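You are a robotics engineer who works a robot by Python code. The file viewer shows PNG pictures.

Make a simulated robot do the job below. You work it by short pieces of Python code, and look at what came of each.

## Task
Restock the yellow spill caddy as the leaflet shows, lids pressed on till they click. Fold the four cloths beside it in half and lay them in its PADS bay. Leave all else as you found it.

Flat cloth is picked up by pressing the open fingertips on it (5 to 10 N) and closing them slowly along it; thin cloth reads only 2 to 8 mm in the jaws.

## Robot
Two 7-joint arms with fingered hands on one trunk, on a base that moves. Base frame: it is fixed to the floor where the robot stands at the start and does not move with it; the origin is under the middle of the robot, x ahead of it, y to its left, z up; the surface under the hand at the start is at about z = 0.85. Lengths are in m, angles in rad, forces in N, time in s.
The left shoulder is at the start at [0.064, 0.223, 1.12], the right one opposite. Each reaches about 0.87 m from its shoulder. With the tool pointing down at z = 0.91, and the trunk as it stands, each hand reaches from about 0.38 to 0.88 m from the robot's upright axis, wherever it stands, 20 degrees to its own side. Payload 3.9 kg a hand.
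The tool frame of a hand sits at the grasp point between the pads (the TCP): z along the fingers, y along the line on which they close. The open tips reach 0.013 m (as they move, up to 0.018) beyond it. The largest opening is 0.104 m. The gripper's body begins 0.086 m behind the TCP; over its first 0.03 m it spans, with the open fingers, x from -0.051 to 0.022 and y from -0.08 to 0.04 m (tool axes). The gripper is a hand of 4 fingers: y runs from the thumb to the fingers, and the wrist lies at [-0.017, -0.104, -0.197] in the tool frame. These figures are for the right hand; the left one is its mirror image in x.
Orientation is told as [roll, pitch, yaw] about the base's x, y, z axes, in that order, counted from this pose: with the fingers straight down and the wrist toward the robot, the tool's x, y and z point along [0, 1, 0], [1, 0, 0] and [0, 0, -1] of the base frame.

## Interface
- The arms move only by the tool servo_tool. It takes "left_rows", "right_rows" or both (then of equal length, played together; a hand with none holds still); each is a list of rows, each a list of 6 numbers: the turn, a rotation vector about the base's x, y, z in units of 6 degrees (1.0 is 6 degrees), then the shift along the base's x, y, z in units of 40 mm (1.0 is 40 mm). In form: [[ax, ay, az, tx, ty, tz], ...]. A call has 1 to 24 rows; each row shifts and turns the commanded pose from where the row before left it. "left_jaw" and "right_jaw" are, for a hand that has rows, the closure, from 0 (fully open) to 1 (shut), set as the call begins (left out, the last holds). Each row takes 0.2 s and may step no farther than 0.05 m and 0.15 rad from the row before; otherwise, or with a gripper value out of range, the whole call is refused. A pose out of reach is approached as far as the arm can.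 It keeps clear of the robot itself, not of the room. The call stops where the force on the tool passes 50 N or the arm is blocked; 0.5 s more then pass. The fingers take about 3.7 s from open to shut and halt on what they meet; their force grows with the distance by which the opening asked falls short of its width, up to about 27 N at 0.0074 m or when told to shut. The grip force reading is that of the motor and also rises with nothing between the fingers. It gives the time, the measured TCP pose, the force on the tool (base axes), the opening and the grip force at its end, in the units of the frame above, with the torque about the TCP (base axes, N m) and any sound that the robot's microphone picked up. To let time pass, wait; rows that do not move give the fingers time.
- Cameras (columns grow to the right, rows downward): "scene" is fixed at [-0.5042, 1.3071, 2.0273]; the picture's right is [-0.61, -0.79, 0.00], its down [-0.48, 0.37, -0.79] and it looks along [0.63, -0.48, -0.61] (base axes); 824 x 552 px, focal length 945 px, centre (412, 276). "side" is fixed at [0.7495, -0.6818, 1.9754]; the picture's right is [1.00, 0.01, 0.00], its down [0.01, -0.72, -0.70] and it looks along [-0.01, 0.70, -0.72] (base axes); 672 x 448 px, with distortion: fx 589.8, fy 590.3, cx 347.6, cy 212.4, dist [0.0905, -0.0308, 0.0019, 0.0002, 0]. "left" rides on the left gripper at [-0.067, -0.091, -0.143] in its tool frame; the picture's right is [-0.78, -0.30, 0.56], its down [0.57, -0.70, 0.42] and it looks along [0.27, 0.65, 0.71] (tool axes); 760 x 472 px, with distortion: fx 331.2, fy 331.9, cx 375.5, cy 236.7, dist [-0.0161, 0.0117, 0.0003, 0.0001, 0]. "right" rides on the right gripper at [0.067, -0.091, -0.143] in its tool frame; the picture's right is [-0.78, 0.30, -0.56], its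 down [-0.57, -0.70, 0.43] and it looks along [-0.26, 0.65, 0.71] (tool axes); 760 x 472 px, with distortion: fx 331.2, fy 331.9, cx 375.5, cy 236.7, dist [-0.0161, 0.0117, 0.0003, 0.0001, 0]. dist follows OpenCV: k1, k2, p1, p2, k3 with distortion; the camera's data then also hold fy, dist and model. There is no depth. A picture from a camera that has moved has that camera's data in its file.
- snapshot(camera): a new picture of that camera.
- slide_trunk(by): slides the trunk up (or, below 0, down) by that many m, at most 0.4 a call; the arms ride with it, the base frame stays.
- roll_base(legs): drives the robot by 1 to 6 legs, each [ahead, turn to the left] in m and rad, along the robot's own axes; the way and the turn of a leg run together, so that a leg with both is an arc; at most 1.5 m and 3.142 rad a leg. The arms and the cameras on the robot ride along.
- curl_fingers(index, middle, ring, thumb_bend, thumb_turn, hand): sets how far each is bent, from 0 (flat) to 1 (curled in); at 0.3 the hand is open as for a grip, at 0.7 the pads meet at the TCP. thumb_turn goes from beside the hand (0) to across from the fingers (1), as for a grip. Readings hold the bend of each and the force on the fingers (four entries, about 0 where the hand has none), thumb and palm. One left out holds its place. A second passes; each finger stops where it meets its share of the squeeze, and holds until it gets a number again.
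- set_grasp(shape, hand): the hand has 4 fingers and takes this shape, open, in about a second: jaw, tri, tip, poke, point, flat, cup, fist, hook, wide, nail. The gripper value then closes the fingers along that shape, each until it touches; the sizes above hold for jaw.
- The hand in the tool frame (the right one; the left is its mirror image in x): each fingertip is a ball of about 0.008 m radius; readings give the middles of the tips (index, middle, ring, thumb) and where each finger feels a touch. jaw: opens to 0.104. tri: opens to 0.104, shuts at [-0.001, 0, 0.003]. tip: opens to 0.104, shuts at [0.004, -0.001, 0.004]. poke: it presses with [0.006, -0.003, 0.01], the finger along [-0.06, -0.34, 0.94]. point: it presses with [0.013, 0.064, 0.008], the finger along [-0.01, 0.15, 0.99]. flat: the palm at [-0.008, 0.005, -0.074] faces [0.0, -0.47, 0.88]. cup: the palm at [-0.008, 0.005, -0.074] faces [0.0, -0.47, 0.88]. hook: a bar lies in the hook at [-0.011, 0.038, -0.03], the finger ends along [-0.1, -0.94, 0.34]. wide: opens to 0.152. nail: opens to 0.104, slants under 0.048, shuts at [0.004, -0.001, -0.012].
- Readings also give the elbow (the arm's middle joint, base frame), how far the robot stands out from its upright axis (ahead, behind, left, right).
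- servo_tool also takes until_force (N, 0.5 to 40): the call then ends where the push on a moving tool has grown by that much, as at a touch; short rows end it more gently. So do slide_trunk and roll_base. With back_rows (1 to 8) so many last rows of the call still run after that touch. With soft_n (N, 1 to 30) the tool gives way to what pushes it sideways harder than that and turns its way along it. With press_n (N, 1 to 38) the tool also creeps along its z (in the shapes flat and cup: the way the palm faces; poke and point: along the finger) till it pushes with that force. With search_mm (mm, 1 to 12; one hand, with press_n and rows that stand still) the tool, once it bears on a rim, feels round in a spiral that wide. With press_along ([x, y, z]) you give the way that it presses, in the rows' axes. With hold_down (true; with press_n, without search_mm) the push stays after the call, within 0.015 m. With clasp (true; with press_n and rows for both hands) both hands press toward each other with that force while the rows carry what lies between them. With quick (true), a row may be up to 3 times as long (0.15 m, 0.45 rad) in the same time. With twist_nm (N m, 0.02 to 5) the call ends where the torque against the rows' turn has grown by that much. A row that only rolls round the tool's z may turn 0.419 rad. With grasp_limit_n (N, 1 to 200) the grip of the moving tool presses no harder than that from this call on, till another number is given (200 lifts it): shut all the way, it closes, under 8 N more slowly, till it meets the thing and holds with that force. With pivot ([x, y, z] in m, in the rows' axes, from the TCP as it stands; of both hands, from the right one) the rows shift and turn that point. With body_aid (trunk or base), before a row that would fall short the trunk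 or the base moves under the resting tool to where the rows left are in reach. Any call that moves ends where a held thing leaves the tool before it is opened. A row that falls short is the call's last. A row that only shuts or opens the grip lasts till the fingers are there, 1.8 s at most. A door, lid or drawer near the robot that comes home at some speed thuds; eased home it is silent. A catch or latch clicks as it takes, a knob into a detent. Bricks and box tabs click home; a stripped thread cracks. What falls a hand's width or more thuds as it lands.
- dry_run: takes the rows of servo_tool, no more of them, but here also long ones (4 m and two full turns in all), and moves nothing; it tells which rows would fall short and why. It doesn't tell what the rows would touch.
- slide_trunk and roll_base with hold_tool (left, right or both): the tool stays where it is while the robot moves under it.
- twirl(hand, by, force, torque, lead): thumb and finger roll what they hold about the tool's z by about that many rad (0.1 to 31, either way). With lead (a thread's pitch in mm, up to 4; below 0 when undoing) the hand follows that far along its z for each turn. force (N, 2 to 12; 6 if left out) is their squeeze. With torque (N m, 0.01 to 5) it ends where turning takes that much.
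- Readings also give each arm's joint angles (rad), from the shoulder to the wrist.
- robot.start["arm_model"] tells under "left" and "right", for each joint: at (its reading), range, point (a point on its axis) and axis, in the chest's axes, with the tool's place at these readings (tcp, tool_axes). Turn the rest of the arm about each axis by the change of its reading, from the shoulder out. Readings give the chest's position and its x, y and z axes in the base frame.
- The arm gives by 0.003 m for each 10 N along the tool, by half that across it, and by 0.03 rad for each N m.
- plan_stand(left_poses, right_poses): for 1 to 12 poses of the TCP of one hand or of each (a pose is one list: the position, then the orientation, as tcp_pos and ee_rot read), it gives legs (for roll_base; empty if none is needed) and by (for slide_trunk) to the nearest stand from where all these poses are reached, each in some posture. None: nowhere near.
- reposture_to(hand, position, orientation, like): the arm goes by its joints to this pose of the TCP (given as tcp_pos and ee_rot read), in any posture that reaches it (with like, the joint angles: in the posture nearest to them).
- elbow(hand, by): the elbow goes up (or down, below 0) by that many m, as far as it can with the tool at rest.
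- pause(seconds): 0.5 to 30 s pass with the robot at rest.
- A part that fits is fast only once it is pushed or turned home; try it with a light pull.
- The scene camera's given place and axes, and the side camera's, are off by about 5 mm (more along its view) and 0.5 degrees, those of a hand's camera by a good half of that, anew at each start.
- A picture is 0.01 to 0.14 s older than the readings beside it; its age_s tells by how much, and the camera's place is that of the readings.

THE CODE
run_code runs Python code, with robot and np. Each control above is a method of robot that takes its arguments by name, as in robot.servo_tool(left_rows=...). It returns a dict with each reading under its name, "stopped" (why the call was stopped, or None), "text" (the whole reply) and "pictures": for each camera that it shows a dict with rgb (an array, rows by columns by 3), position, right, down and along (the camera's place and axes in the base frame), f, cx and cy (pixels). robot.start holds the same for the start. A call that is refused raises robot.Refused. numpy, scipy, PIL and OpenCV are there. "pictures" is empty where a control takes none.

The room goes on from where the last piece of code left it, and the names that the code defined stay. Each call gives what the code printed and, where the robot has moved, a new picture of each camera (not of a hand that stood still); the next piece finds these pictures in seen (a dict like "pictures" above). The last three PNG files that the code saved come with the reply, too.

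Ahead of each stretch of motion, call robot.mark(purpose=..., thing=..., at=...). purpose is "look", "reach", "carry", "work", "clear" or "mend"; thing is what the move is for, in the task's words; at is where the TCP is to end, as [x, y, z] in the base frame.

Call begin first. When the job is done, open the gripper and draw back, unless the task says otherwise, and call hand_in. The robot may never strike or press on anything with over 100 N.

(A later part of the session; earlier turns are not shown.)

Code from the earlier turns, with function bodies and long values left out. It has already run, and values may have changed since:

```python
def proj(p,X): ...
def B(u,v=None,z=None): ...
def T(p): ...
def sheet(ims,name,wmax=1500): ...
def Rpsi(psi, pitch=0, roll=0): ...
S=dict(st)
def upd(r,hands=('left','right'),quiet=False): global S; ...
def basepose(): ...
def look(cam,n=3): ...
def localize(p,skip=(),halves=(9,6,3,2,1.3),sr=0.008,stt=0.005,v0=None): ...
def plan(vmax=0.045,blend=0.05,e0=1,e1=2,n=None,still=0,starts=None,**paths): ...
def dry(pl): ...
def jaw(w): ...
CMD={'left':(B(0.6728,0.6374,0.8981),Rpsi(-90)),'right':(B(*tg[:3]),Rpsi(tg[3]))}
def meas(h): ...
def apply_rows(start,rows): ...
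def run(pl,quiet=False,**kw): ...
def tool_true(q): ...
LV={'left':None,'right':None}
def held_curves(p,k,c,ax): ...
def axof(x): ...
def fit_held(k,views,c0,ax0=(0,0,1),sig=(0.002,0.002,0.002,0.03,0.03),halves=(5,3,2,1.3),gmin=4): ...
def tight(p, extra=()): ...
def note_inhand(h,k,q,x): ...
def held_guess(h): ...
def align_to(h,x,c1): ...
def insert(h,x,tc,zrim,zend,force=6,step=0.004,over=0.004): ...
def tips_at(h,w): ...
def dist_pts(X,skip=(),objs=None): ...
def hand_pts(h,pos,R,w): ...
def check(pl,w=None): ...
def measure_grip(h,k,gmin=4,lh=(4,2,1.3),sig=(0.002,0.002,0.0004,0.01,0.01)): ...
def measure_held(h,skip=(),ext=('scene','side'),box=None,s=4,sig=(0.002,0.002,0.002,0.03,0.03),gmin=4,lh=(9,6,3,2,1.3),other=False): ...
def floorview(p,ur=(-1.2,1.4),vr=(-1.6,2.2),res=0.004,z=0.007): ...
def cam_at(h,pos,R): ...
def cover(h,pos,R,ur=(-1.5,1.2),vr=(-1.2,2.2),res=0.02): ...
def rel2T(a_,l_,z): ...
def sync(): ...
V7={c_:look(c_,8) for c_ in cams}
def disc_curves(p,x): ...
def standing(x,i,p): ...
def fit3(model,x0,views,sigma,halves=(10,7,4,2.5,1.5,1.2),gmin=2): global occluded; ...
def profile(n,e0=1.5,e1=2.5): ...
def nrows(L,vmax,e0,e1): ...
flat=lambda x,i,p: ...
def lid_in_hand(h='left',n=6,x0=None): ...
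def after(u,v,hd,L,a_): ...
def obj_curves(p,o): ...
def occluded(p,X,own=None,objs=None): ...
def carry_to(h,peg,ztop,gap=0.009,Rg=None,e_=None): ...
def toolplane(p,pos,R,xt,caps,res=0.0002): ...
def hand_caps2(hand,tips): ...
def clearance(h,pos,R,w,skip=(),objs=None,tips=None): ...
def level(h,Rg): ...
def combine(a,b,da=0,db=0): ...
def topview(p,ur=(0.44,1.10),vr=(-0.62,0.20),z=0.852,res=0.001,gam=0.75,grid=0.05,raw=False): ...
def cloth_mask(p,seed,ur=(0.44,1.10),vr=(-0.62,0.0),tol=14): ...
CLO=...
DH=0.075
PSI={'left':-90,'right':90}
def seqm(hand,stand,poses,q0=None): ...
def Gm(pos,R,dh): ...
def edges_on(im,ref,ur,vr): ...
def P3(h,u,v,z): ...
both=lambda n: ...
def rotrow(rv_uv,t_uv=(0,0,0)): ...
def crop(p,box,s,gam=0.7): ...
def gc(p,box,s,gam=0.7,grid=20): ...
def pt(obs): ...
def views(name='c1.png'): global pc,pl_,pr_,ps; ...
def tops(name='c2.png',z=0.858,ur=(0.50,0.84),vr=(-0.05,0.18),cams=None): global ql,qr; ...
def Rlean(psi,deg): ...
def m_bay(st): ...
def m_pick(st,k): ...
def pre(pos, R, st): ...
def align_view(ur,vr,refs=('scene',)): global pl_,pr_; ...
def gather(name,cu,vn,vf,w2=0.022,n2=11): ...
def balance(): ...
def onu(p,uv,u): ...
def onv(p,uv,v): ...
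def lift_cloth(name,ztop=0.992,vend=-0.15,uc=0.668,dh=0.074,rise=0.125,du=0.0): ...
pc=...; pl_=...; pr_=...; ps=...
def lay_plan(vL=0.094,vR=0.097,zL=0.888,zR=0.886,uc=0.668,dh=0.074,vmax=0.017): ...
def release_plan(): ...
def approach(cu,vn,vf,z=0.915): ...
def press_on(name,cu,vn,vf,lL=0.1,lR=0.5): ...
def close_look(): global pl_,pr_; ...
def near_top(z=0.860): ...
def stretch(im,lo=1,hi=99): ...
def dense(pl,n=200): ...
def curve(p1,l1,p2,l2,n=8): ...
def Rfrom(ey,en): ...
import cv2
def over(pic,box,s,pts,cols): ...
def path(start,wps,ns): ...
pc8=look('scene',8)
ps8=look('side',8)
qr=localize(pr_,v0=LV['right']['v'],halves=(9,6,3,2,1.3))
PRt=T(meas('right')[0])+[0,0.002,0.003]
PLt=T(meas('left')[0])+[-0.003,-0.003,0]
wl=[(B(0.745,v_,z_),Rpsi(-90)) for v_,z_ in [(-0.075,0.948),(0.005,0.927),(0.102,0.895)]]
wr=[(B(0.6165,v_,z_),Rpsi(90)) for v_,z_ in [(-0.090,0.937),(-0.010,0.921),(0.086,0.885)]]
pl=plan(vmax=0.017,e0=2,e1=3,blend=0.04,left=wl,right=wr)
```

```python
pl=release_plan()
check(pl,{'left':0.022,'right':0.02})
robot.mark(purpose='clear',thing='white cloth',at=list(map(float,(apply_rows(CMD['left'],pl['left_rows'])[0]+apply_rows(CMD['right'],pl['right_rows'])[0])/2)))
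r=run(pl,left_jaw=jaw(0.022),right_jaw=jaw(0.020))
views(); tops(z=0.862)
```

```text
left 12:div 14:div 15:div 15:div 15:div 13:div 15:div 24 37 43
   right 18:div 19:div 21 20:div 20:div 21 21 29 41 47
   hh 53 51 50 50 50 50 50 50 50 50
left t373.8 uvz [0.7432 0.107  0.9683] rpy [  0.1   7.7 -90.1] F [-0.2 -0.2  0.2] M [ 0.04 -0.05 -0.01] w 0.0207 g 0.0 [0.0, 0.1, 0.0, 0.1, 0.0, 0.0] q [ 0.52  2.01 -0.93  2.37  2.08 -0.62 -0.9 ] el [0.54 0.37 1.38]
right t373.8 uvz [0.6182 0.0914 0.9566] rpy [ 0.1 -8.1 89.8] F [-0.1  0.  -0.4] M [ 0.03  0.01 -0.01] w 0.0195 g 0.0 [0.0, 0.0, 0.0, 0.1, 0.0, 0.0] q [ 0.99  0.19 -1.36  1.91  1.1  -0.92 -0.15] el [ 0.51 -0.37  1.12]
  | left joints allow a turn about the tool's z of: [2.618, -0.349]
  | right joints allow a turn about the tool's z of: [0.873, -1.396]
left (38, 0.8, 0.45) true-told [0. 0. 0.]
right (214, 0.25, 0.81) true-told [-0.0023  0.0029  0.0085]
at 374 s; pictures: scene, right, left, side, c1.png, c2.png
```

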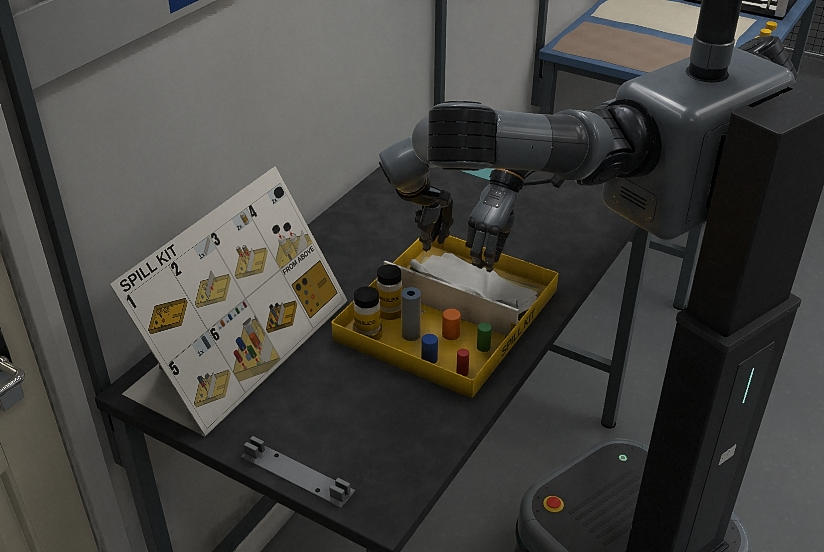

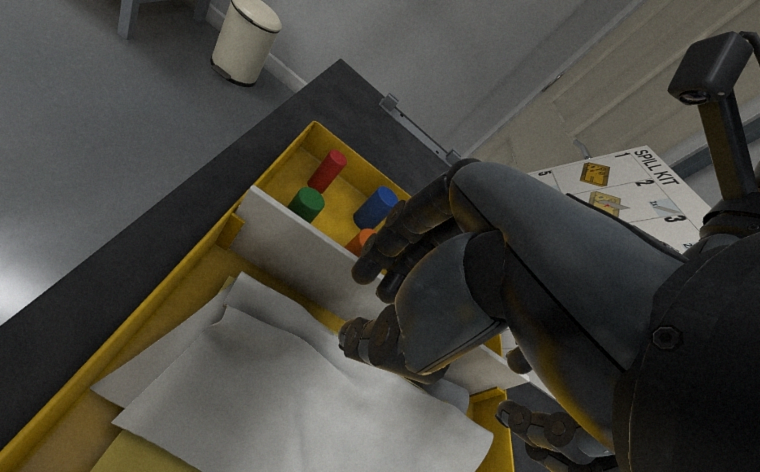

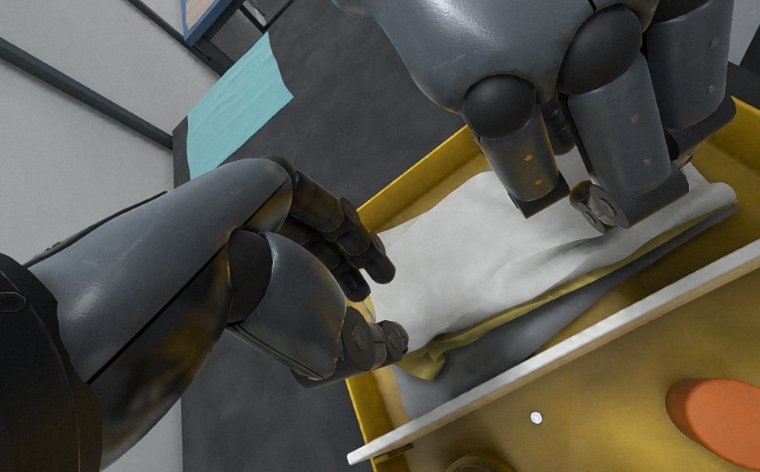

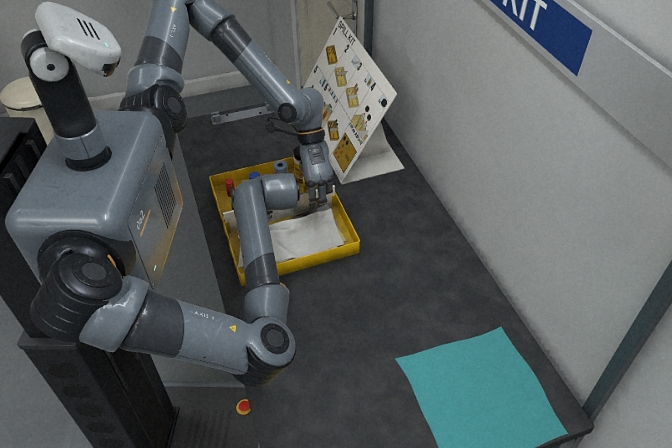

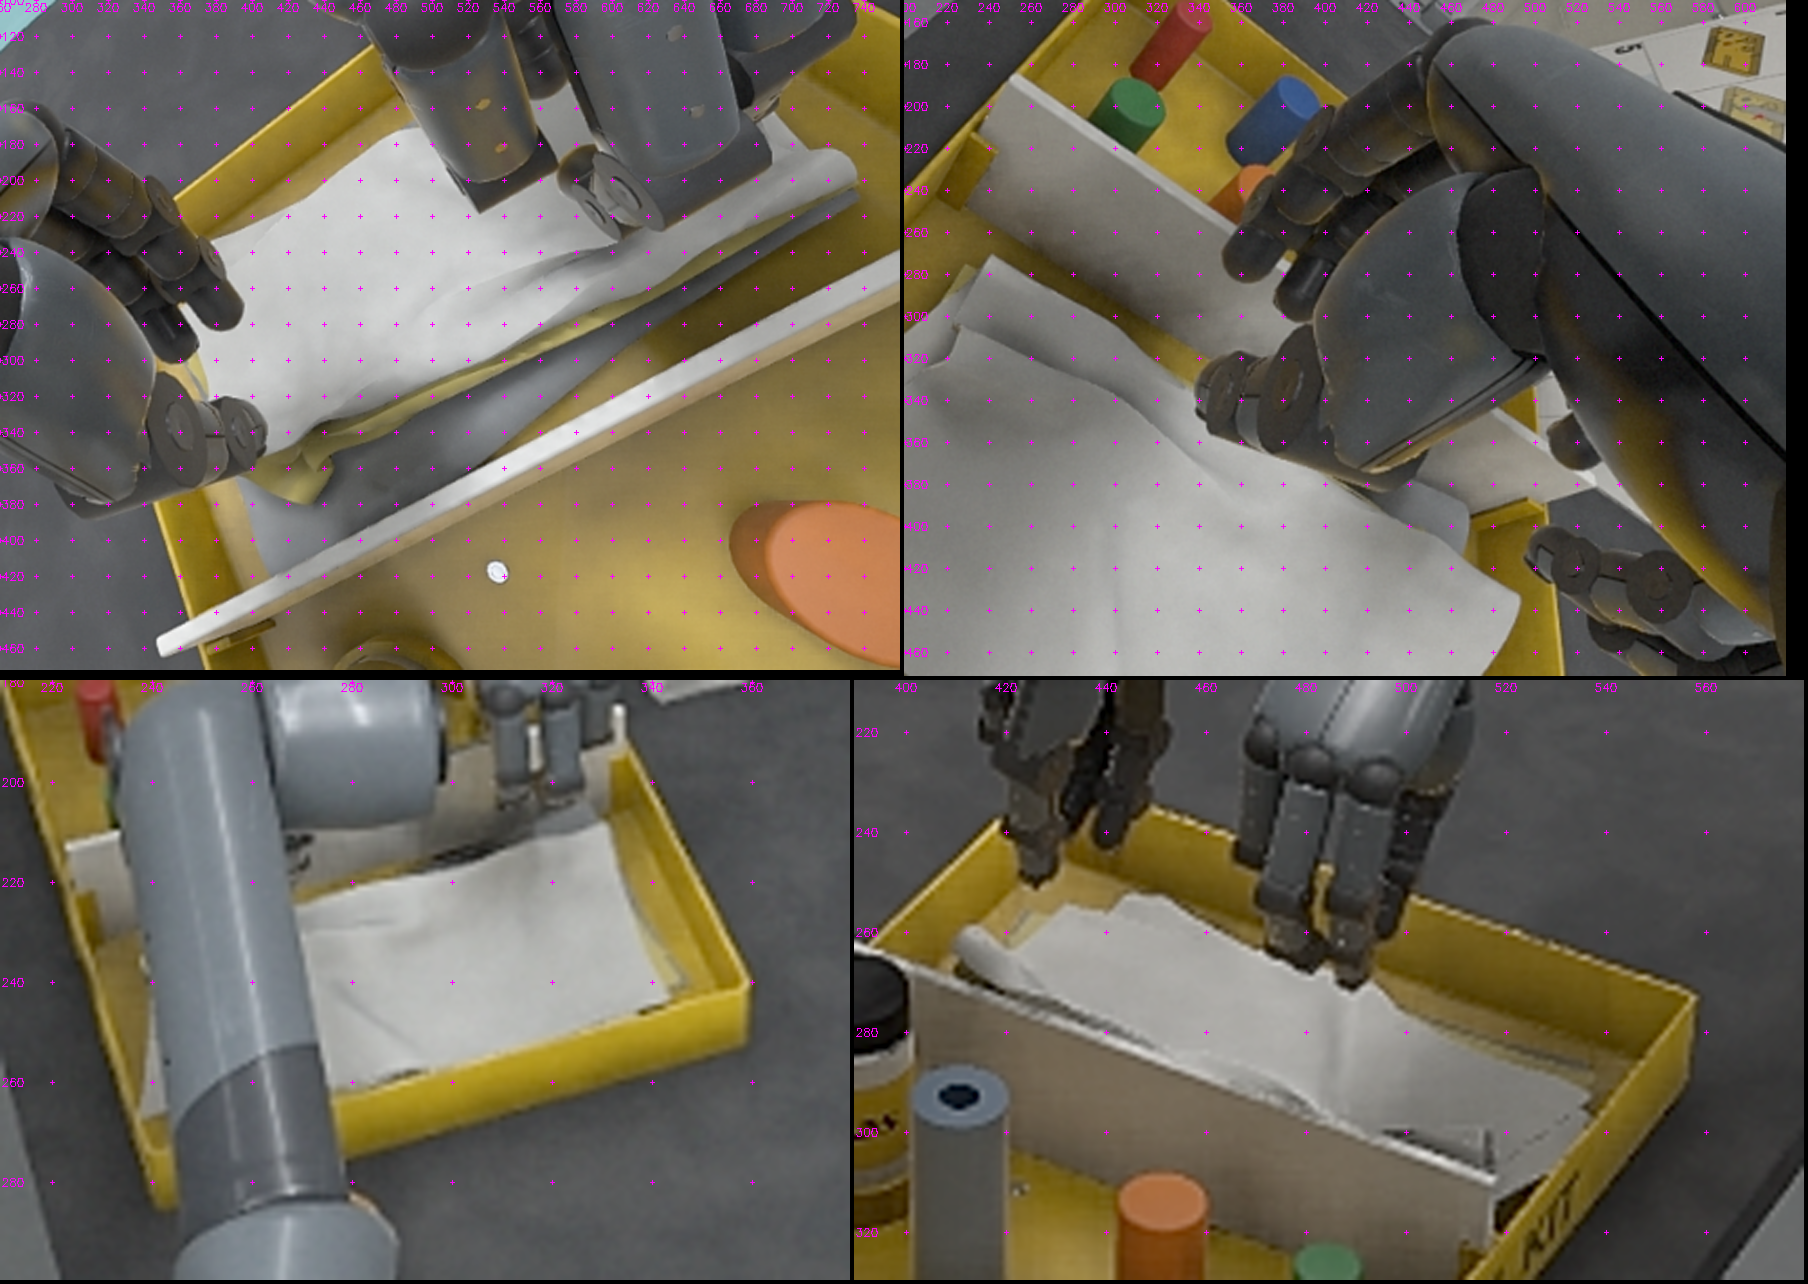

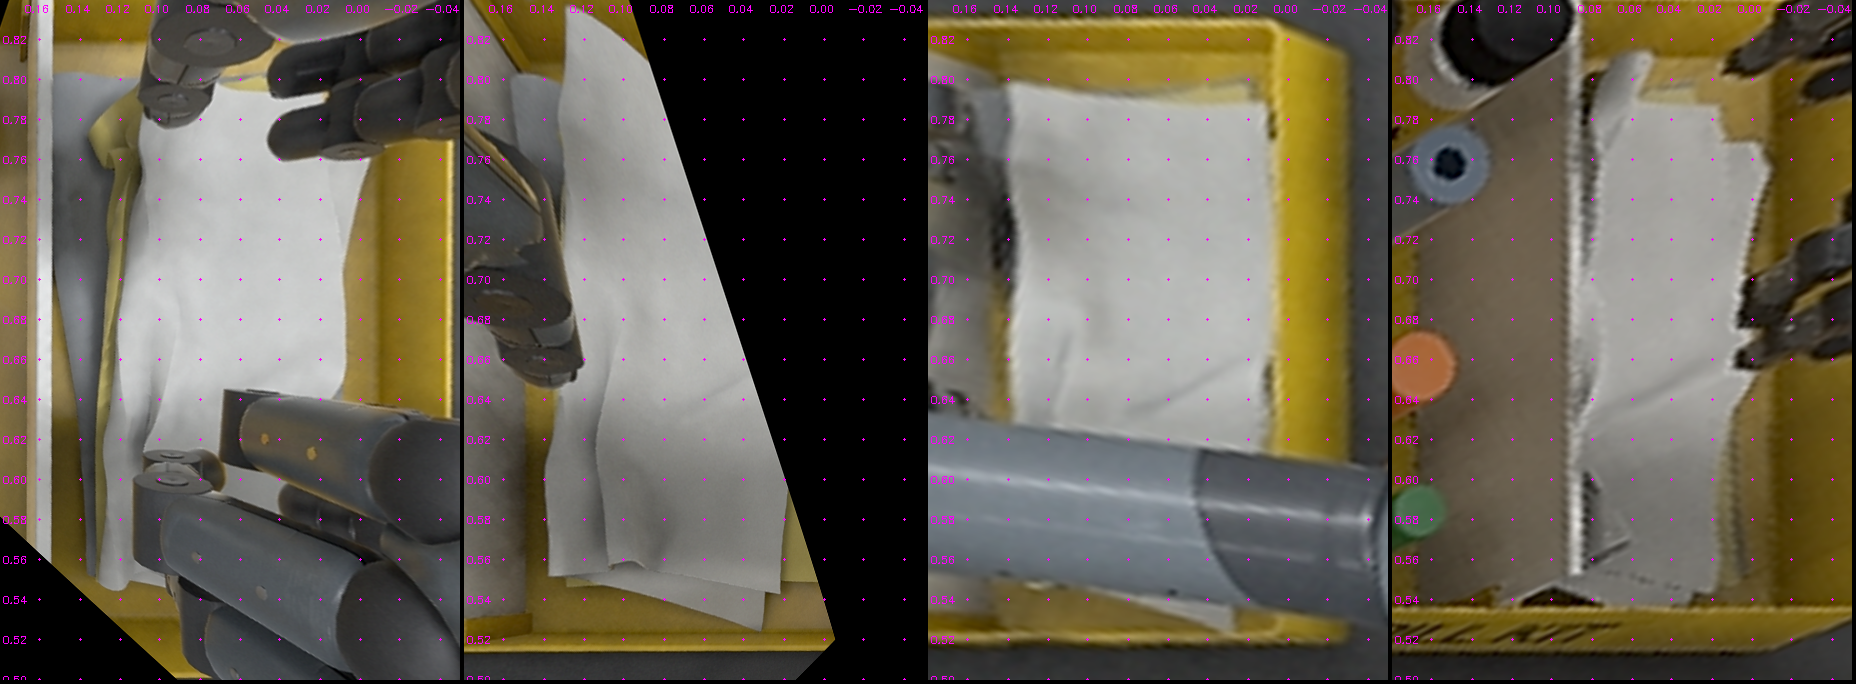

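```python
print('far fold'); pt([(qr,(493,436)),(pc,(412,259.5)),(ps,(331.5,208))])
print('near pleat'); pt([(qr,(226,305)),(pc,(516,299))])
print(CLO); print(basepose())
```

```text
far fold
[0.7865 0.1012 0.9023] [[-0.0, 0.1], [-0.5, -0.2], [-0.7, 0.2]]
near pleat
[0.5565 0.0921 0.8898] [[0.0, 0.0], [0.2, 0.0]]
{'gray': (0.621, -0.1637, -0.1695), 'white': (0.9115, -0.1637, -0.1695), 'yellow': (0.621, -0.448, -0.455), 'teal': (0.9115, -0.448, -0.455)}
(np.float64(0.27991190484917816), np.float64(-0.0530676504445471), np.float64(-21.845915590261647), 1.2699)
at 374 s; pictures: none, as the robot has not moved
```

```python
ub,vb,hd,zc=basepose()
for d in (0.08,0.10,0.12,0.14,0.16,0.18,0.20):
    st=(ub+d*np.cos(np.radians(hd)),vb+d*np.sin(np.radians(hd)),hd,zc)
    print(d,np.round(st,3),[round(float(m_pick(st[:3]+(z_,),'teal')),2) for z_ in (zc-0.04,zc,zc+0.04)],'bay',round(float(m_bay(st)),2))
print({k:v for k,v in S.items() if 'stand' in k or 'chest' in k or 'robot' in k or 'out' in k})
x_,y_,h_=S['robot x, y, heading']
def RB(a,l,z): return np.array([x_+a*np.cos(h_)-l*np.sin(h_),y_+a*np.sin(h_)+l*np.cos(h_),z])
for cam in (pc,ps):
    pass
imc=pc['rgb'].copy(); ims=ps['rgb'].copy()
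for im,p_ in ((imc,pc),(ims,ps)):
    for a in (-0.3,-0.2,-0.1,0.0,0.1):
        for l in (-0.1,0,0.1):
            uv=proj(p_,RB(a,l,0.85))[0]; cv2.circle(im,(int(uv[0]),int(uv[1])),2,(255,0,0) if a else (0,255,0),-1)
sheet([cv2.resize(im,None,fx=1.25,fy=1.25) for im in (imc,ims)],'c1.png',1900)
```

```text
0.08 [  0.354  -0.083 -21.846   1.27 ] [-1.0, -1.0, -1.0] bay -0.08
0.1 [  0.373  -0.09  -21.846   1.27 ] [-1.0, -1.0, -1.0] bay -0.16
0.12 [  0.391  -0.098 -21.846   1.27 ] [0.14, -1.0, -1.0] bay -0.24
0.14 [  0.41   -0.105 -21.846   1.27 ] [0.47, 0.27, -1.0] bay -0.32
0.16 [  0.428  -0.113 -21.846   1.27 ] [0.52, 0.49, 0.31] bay -0.39
0.18 [  0.447  -0.12  -21.846   1.27 ] [0.52, 0.52, 0.48] bay -1.0
0.2 [  0.466  -0.127 -21.846   1.27 ] [0.52, 0.52, 0.51] bay -1.0
{'robot x, y, heading': [0.2806, 0.0493, -0.02], 'stands out': [0.43, 0.24, 0.57, 0.29], 'chest position': [0.2801, 0.047, 1.2699], 'chest axes': [[0.9999, -0.0148, -0.0001], [0.0148, 0.9999, -0.0004], [0.0001, 0.0004, 1.0]], "left joints allow a turn about the tool's z of": [2.618, -0.349], "right joints allow a turn about the tool's z of": [0.873, -1.396]}
at 374 s; pictures: c1.png
```

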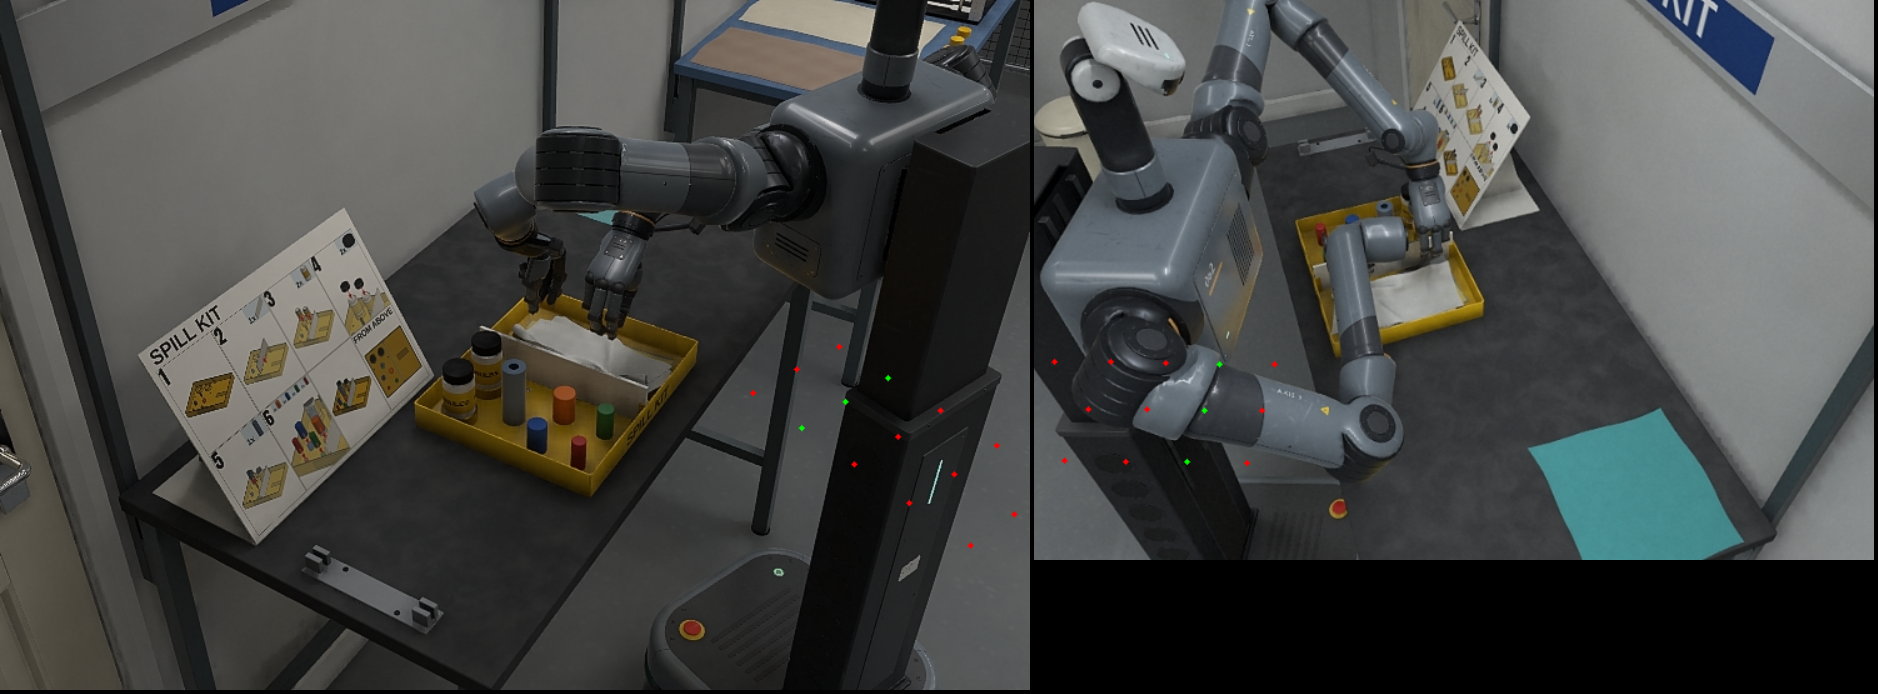

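```python
DROLL=0.16
ub,vb,hd,zc=basepose(); stT=(ub+DROLL*np.cos(np.radians(hd)),vb+DROLL*np.sin(np.radians(hd)),hd,zc)
cu,vn,vf=0.9115,-0.450,-0.4535
gL=pre(P3('left',cu+DH,vf,0.925),Rlean(-90,0.1),stT); gR=pre(P3('right',cu-DH,vn,0.925),Rlean(90,0.5),stT)
print(T(gL[0]),T(gR[0]))
pl=plan(vmax=0.042,e0=2,e1=3,blend=0.06,left=[(CMD['left'][0]+B(0.02,-0.14,0.005),Rpsi(-90)),(gL[0]+B(-0.01,0.08,0.03),gL[1]),gL],right=[(CMD['right'][0]+B(0.012,-0.13,0.012),Rpsi(90)),(gR[0]+B(-0.01,0.08,0.03),gR[1]),gR])
check(pl,{'left':0.064,'right':0.064}); r=dry(pl)
sheet([topview(look('side',6),(0.74,1.10),(-0.62,-0.28),z=0.852,res=0.0005,grid=0.02),topview(V7['scene'],(0.74,1.10),(-0.62,-0.28),z=0.852,res=0.0005,grid=0.02)],'c1.png',1900)
```

```text
[ 0.841 -0.391  0.925] [ 0.69   -0.3925  0.925 ]
   left 42 58 61 71 65 71 93 123 158 194 231 267 286 298 304
   right 43 59 57 68 61 72 97 129 163 199 234 269 294 310 318
   hh 51 52 54 56 58 60 61 61 61 61 62 61 61 60 60
DRY {'left_rows': 15, 'right_rows': 15} every row is in reach
left fingertips at the last pose, as now bent (base frame): [[0.924, -0.089, 0.921], [0.942, -0.083, 0.921], [0.95, -0.052, 0.979], [0.918, -0.05, 0.922]]
right fingertips at the last pose, as now bent (base frame): [[0.77, -0.109, 0.921], [0.788, -0.104, 0.921], [0.814, -0.12, 0.979], [0.79, -0.141, 0.922]]
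at 374 s; pictures: scene, side, c1.png
```

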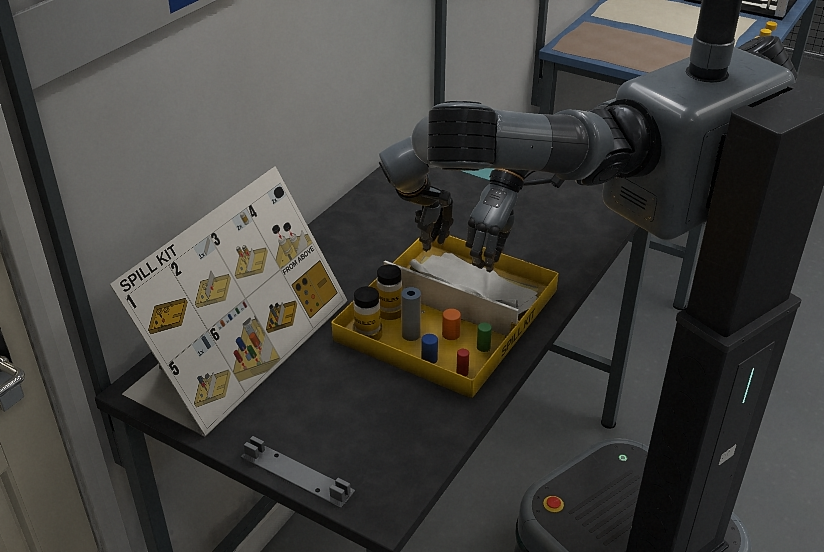

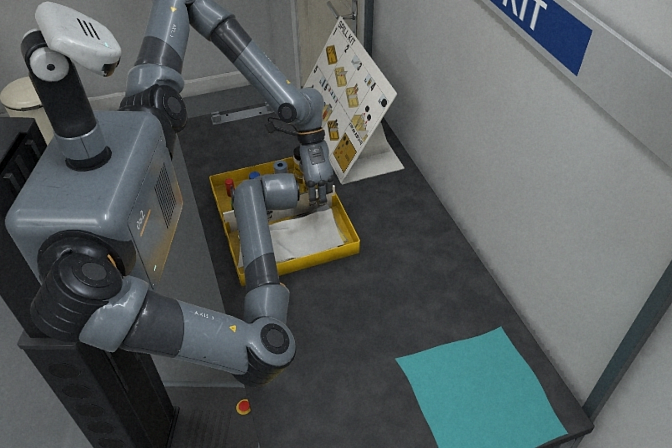

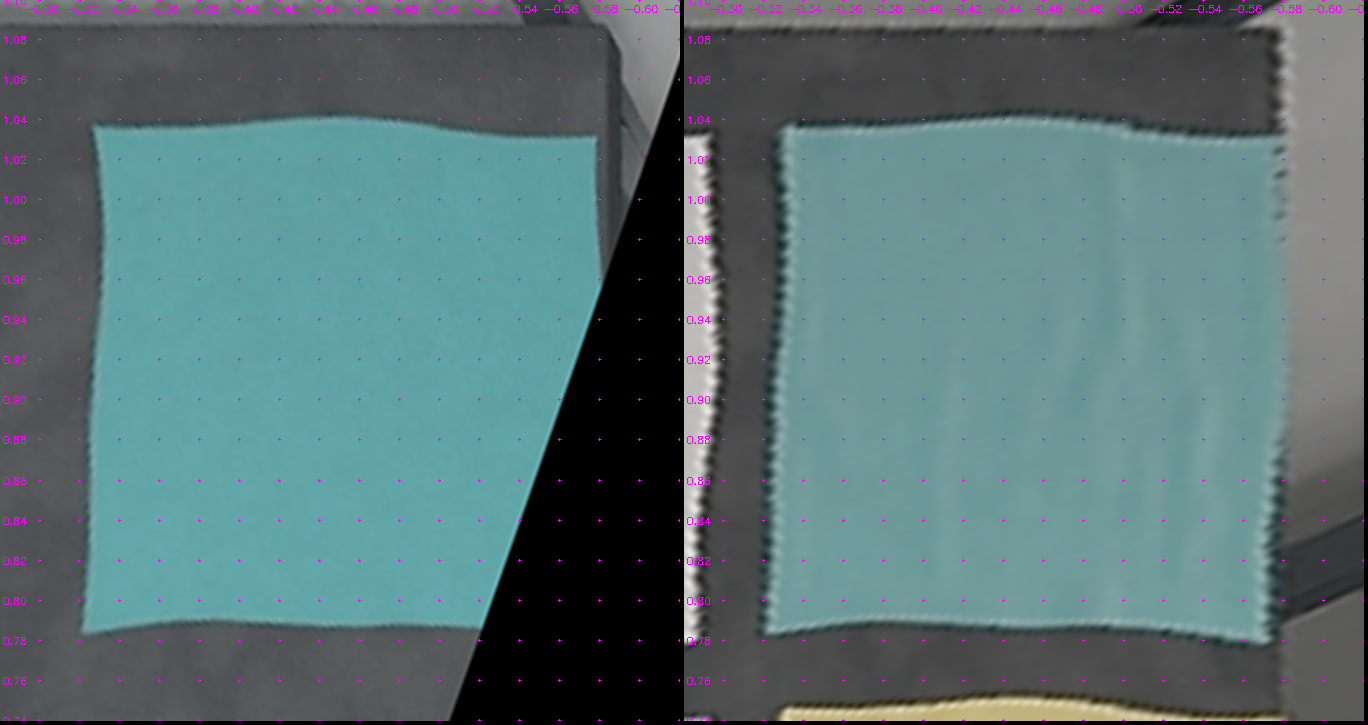

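```python
cu,vn,vf=0.9125,-0.450,-0.4555
gL=pre(P3('left',cu+DH,vf,0.920),Rlean(-90,0.1),stT); gR=pre(P3('right',cu-DH,vn,0.920),Rlean(90,0.5),stT)
pl=plan(vmax=0.042,e0=2,e1=3,blend=0.06,left=[(CMD['left'][0]+B(0.02,-0.14,0.005),Rpsi(-90)),(gL[0]+B(-0.01,0.08,0.025),gL[1]),gL],right=[(CMD['right'][0]+B(0.012,-0.13,0.012),Rpsi(90)),(gR[0]+B(-0.01,0.08,0.025),gR[1]),gR])
robot.mark(purpose='reach',thing='teal cloth',at=list(map(float,B(cu,(vn+vf)/2,0.863))))
r=run(pl,left_jaw=jaw(0.066),right_jaw=jaw(0.066))
print(S['stands out'],basepose())
```

```text
left t377.3 uvz [ 0.8423 -0.3934  0.9207] rpy [ -0.2   0.1 -89.9] F [-0.5 -0.1  0.1] M [ 0.04 -0.08  0.01] w 0.0663 g 0.0 [0.1, 0.0, 0.0, 0.0, 0.0, 0.1] q [ 1.18  0.29 -1.17  1.06  1.4  -0.84 -0.32] el [0.69 0.02 1.18]
right t377.3 uvz [ 0.6911 -0.3926  0.9197] rpy [ 0.2 -0.9 89.8] F [-0.2  0.1 -0.3] M [ 0.01 -0.01 -0.01] w 0.0657 g 0.1 [0.0, 0.0, 0.0, 0.0, 0.0, 0.1] q [ 0.83  1.04 -0.96  1.69  1.91 -1.26 -1.31] el [ 0.37 -0.56  1.19]
  | left joints allow a turn about the tool's z of: [0.349, -1.222]
  | right joints allow a turn about the tool's z of: [2.967, -1.222]
[0.7, 0.24, 0.3, 0.5] (np.float64(0.27991190484917816), np.float64(-0.0530676504445471), np.float64(-21.788619810748564), 1.2701)
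at 377 s; pictures: scene, right, left, side
```

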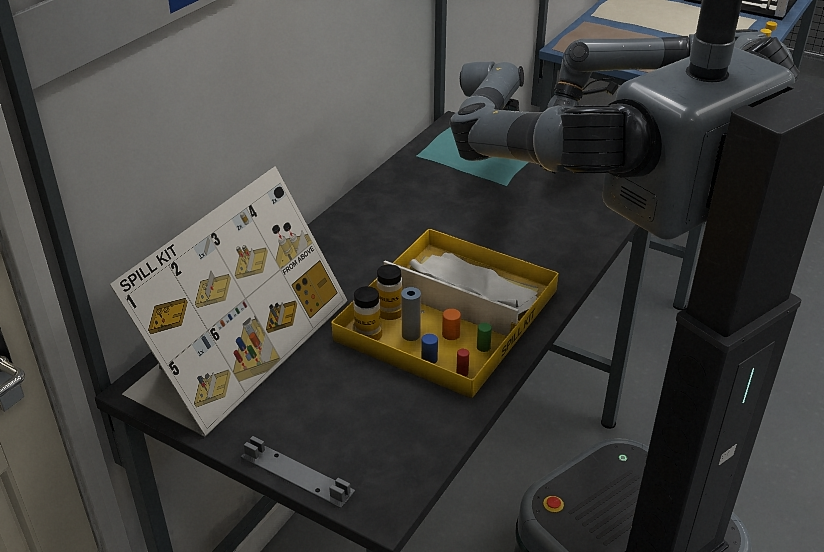

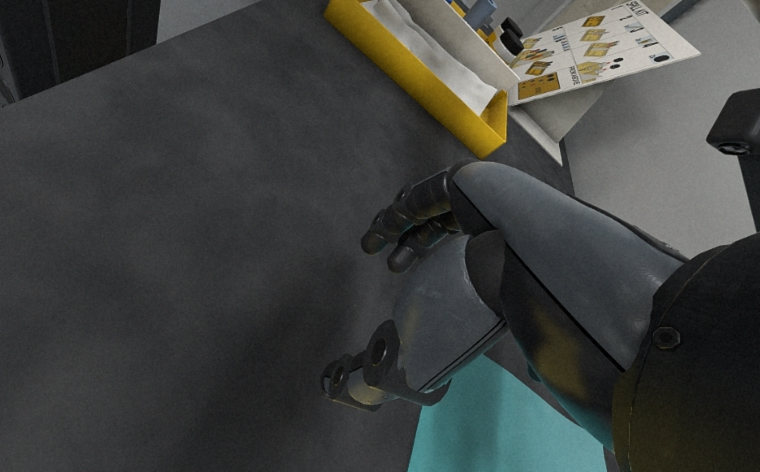

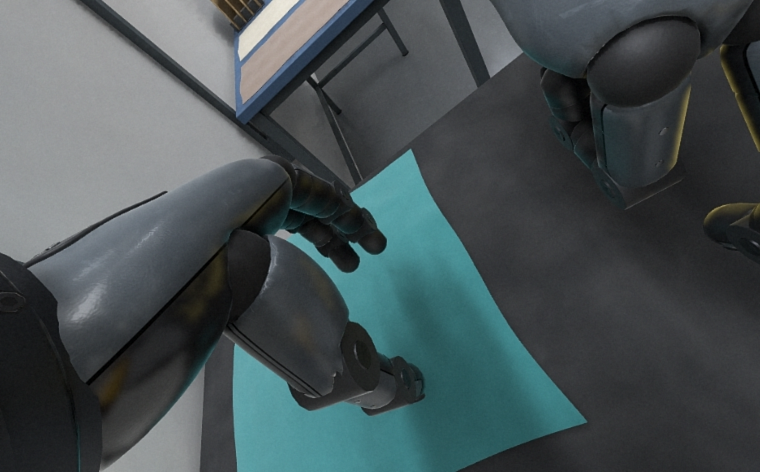

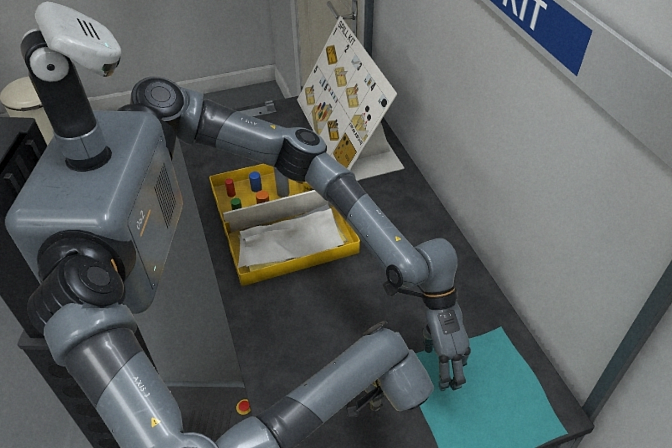

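```python
r=robot.roll_base(legs=[[DROLL,0.0]]); upd(r,['left','right']); sync()
print(basepose(),r['stopped'])
align_view((0.76,1.08),(-0.61,-0.30))
ps8=look('side',8); pc8=look('scene',8)
P_=[];C_=[]
for h in PSI:
    p,R=meas(h)
    for i in (0,1,3): P_.append(p+R@np.array(S[h+'_fingertips'][i])); C_.append((255,0,0))
sheet([over(ps8,(400,320,580,448),6,P_,C_),over(pc8,(410,90,540,190),6,P_,C_)],'c2.png',1900)
```

```text
left t379.2 uvz [ 0.9926 -0.4509  0.9194] rpy [ -0.1   0.1 -90.3] F [-0.1 -0.5  0.3] M [ 0.09 -0.04 -0.01] w 0.0663 g 0.0 [0.0, 0.0, 0.0, 0.1, 0.1, 0.0] q [ 1.18  0.29 -1.17  1.06  1.4  -0.84 -0.33] el [ 0.84 -0.04  1.18]
right t379.2 uvz [ 0.8416 -0.4509  0.9187] rpy [ 0.3 -0.9 89.9] F [-0.1  0.1 -0.4] M [-0.01 -0.01 -0.01] w 0.0657 g 0.0 [0.0, 0.0, 0.1, 0.0, 0.0, 0.1] q [ 0.83  1.04 -0.96  1.7   1.91 -1.26 -1.31] el [ 0.52 -0.61  1.19]
(np.float64(0.43256349068596583), np.float64(-0.11588113101610789), np.float64(-21.788619810748564), 1.2701) None
at 379 s; pictures: scene, right, left, side, c1.png, c2.png
```

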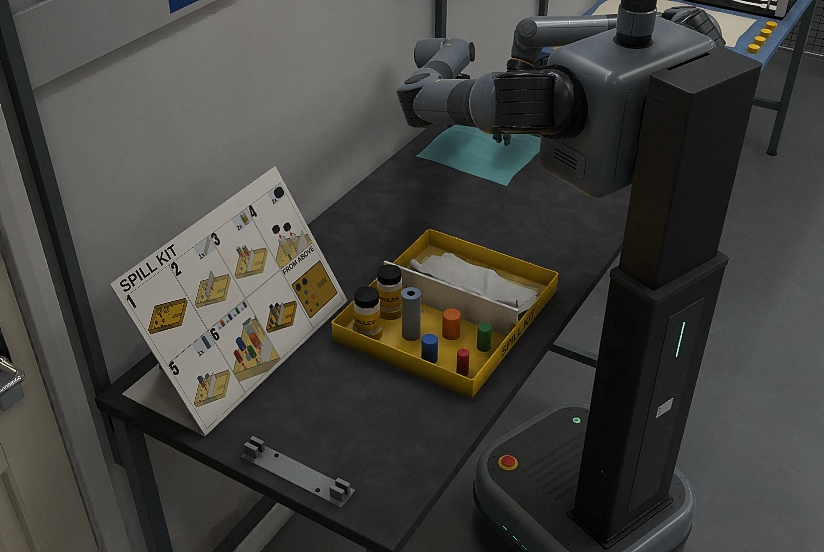

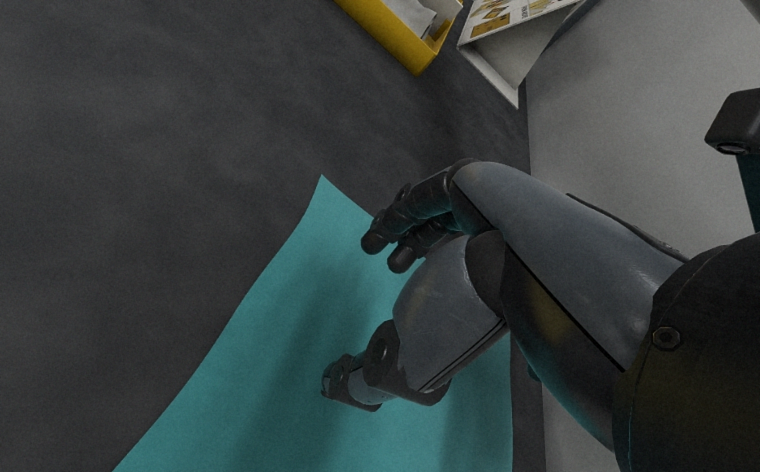

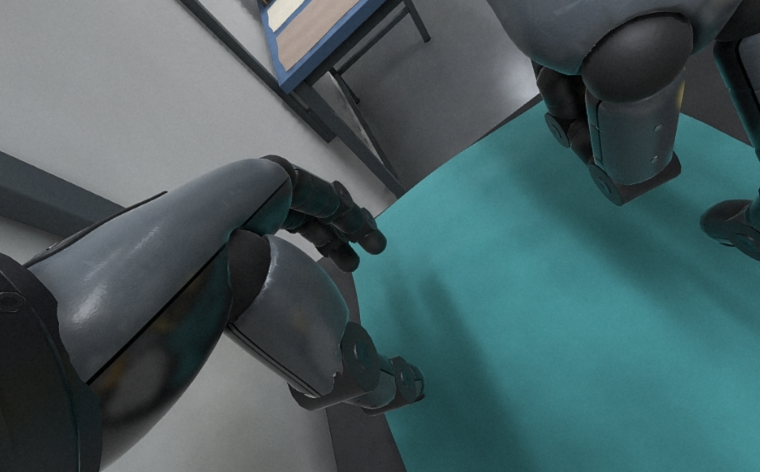

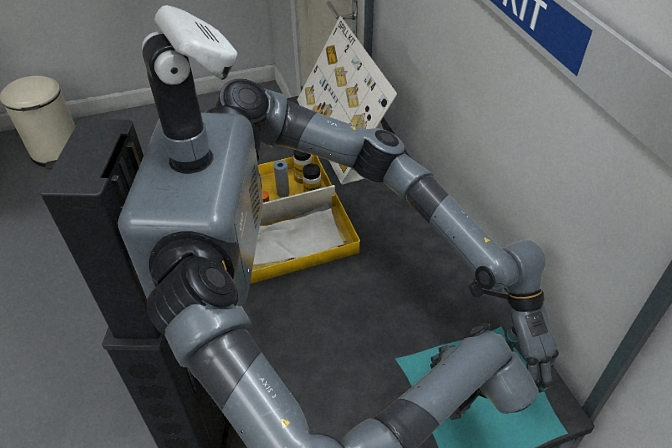

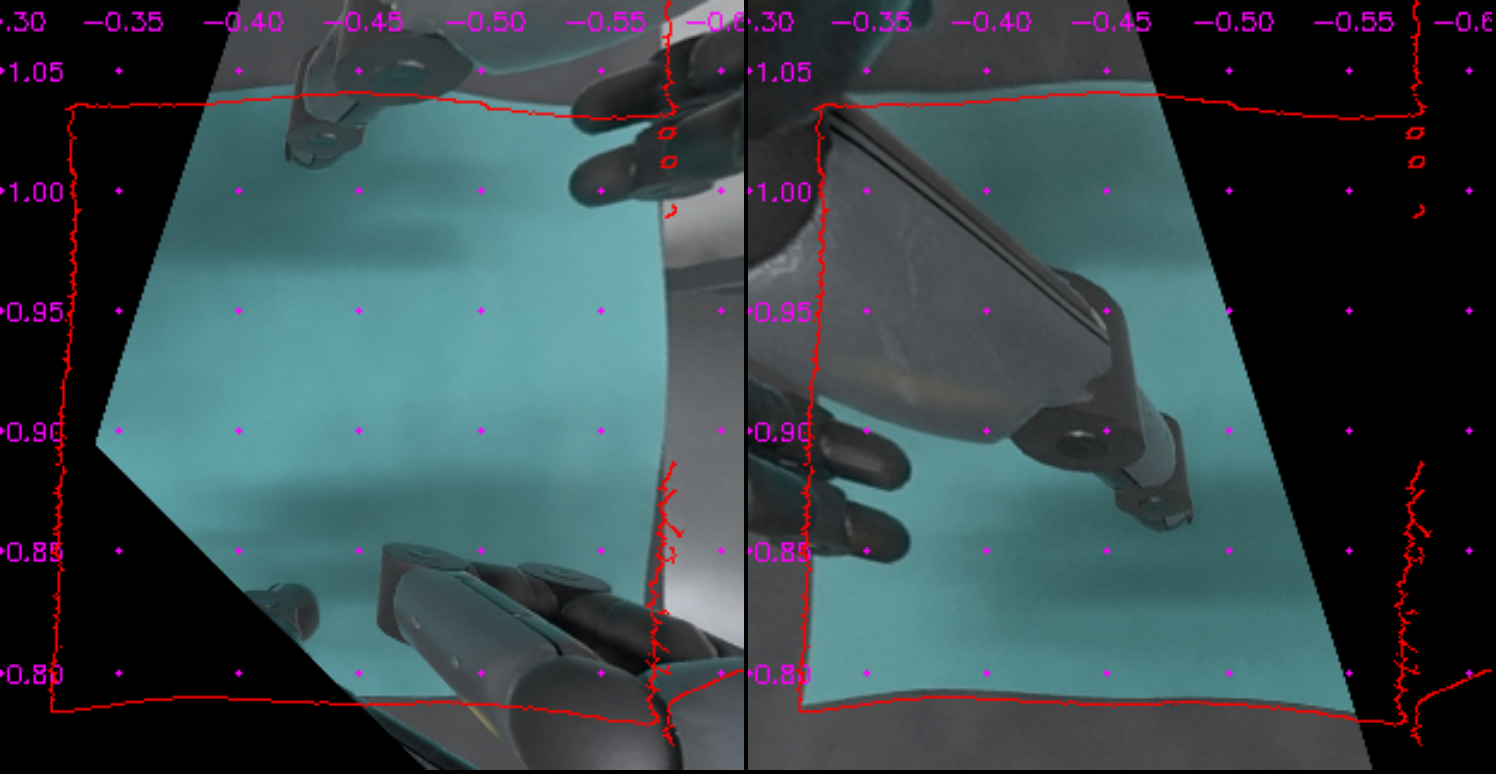

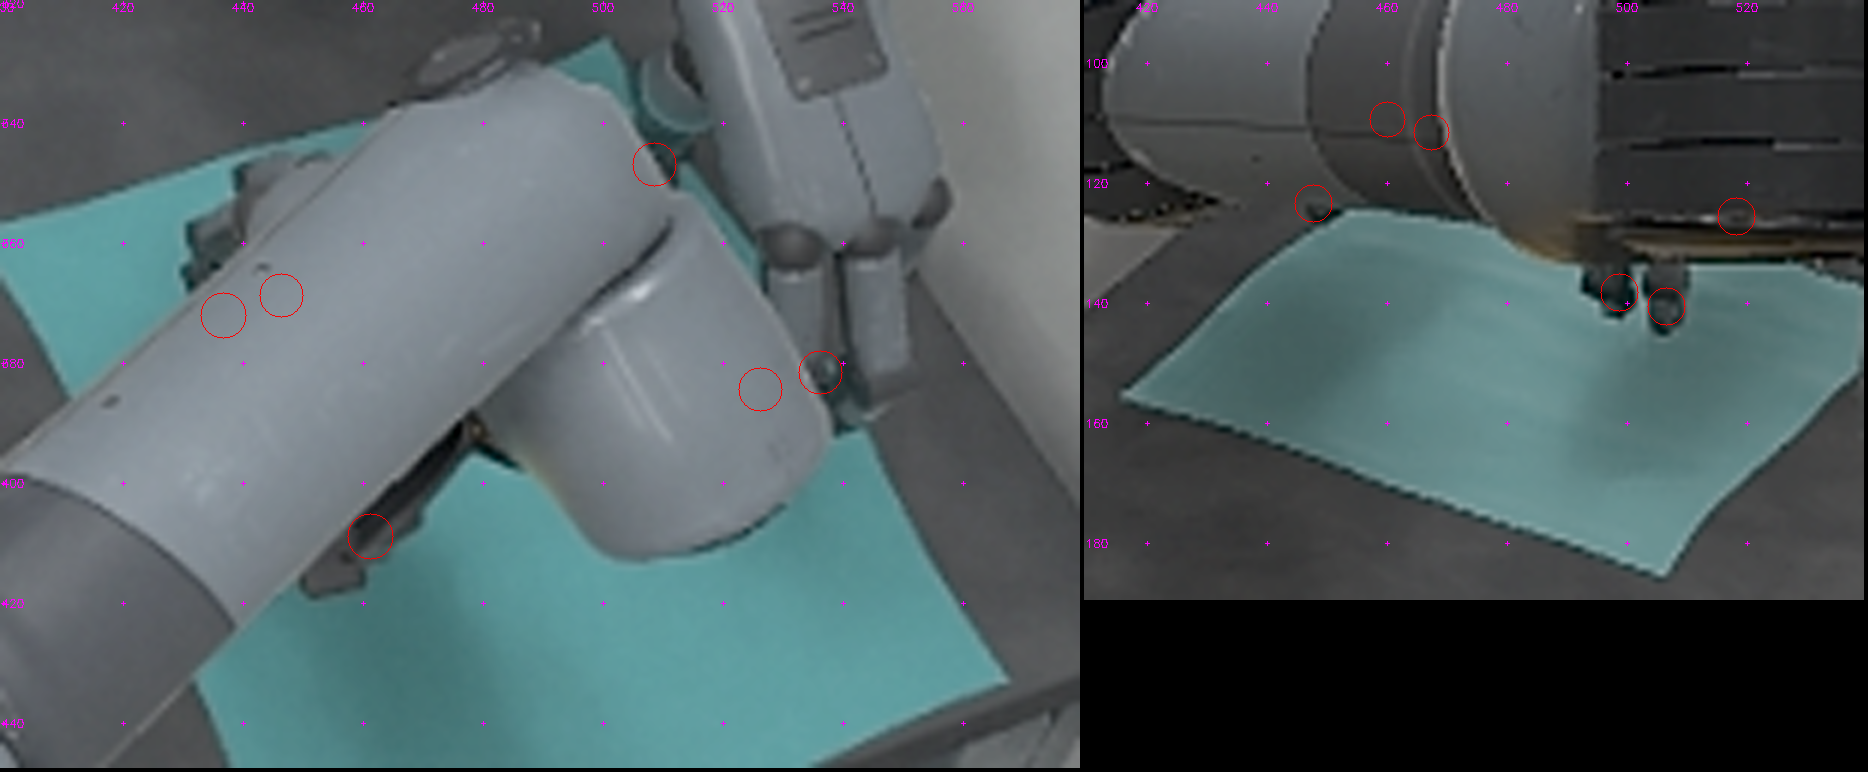

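```python
robot.mark(purpose='reach',thing='teal cloth',at=list(map(float,B(cu,(vn+vf)/2,0.863))))
r=press_on('teal',cu,vn,vf)
print(S['left_fingertips'],S['right_fingertips'])
```

```text
left t380.5 uvz [ 0.9889 -0.4522  0.8709] rpy [ -0.1   0.2 -89.9] F [ 0.2 -0.2  0.3] M [ 0.06  0.01 -0.04] w 0.0663 g 0.0 [0.0, 0.0, 0.1, 0.0, 0.1, 0.0] q [ 1.13  0.2  -1.18  0.91  1.4  -0.78 -0.42] el [ 0.83 -0.06  1.16]
right t380.5 uvz [ 0.8382 -0.4518  0.8709] rpy [ 0.  -0.4 90. ] F [-0.1  0.   0. ] M [-0.02 -0.02  0.01] w 0.0657 g 0.0 [0.0, 0.1, 0.1, 0.0, 0.1, 0.0] q [ 0.78  0.97 -1.    1.62  1.85 -1.22 -1.38] el [ 0.52 -0.6   1.17]
  | left joints allow a turn about the tool's z of: [0.175, -1.222]
  | right joints allow a turn about the tool's z of: [3.142, -1.047]
left t382.3 uvz [ 0.9883 -0.4517  0.8623] rpy [  0.1   0.3 -90. ] F [ 0.2 -0.1  6.3] M [ 0.21 -0.03 -0.07] w 0.0666 g 0.1 [0.0, 0.1, 0.1, 0.0, 0.1, 0.0] q [ 1.13  0.17 -1.18  0.87  1.41 -0.77 -0.45] el [ 0.82 -0.06  1.16]
right t382.3 uvz [ 0.8382 -0.4514  0.8643] rpy [-0.2 -0.2 90. ] F [-0.7 -0.5  7.4] M [-0.19 -0.01 -0.01] w 0.066 g 0.0 [0.1, 0.0, 0.0, 0.0, 0.1, 0.0] q [ 0.78  0.96 -1.    1.6   1.84 -1.21 -1.39] el [ 0.52 -0.6   1.17]
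  | left joints allow a turn about the tool's z of: [0.175, -1.222]
  | right joints allow a turn about the tool's z of: [3.491, -1.047]
  (left: aim taken from the reading; it differed by [-0.0022  0.0008 -0.0077])
  (right: aim taken from the reading; it differed by [-0.0013  0.0006 -0.0057])
{'left': np.float64(0.02625303107744638), 'right': np.float64(-0.022381179481477043)}
[[-0.0106, 0.0398, 0.0041], [0.011, 0.0413, 0.0034], [0.0301, -0.0071, -0.0535], [-0.0003, -0.0419, 0.0029]] [[0.0113, 0.0405, 0.0035], [-0.0108, 0.0408, 0.0038], [-0.0301, -0.0075, -0.0545], [0.0004, -0.0419, 0.0034]]
at 382 s; pictures: scene, right, left, side
```

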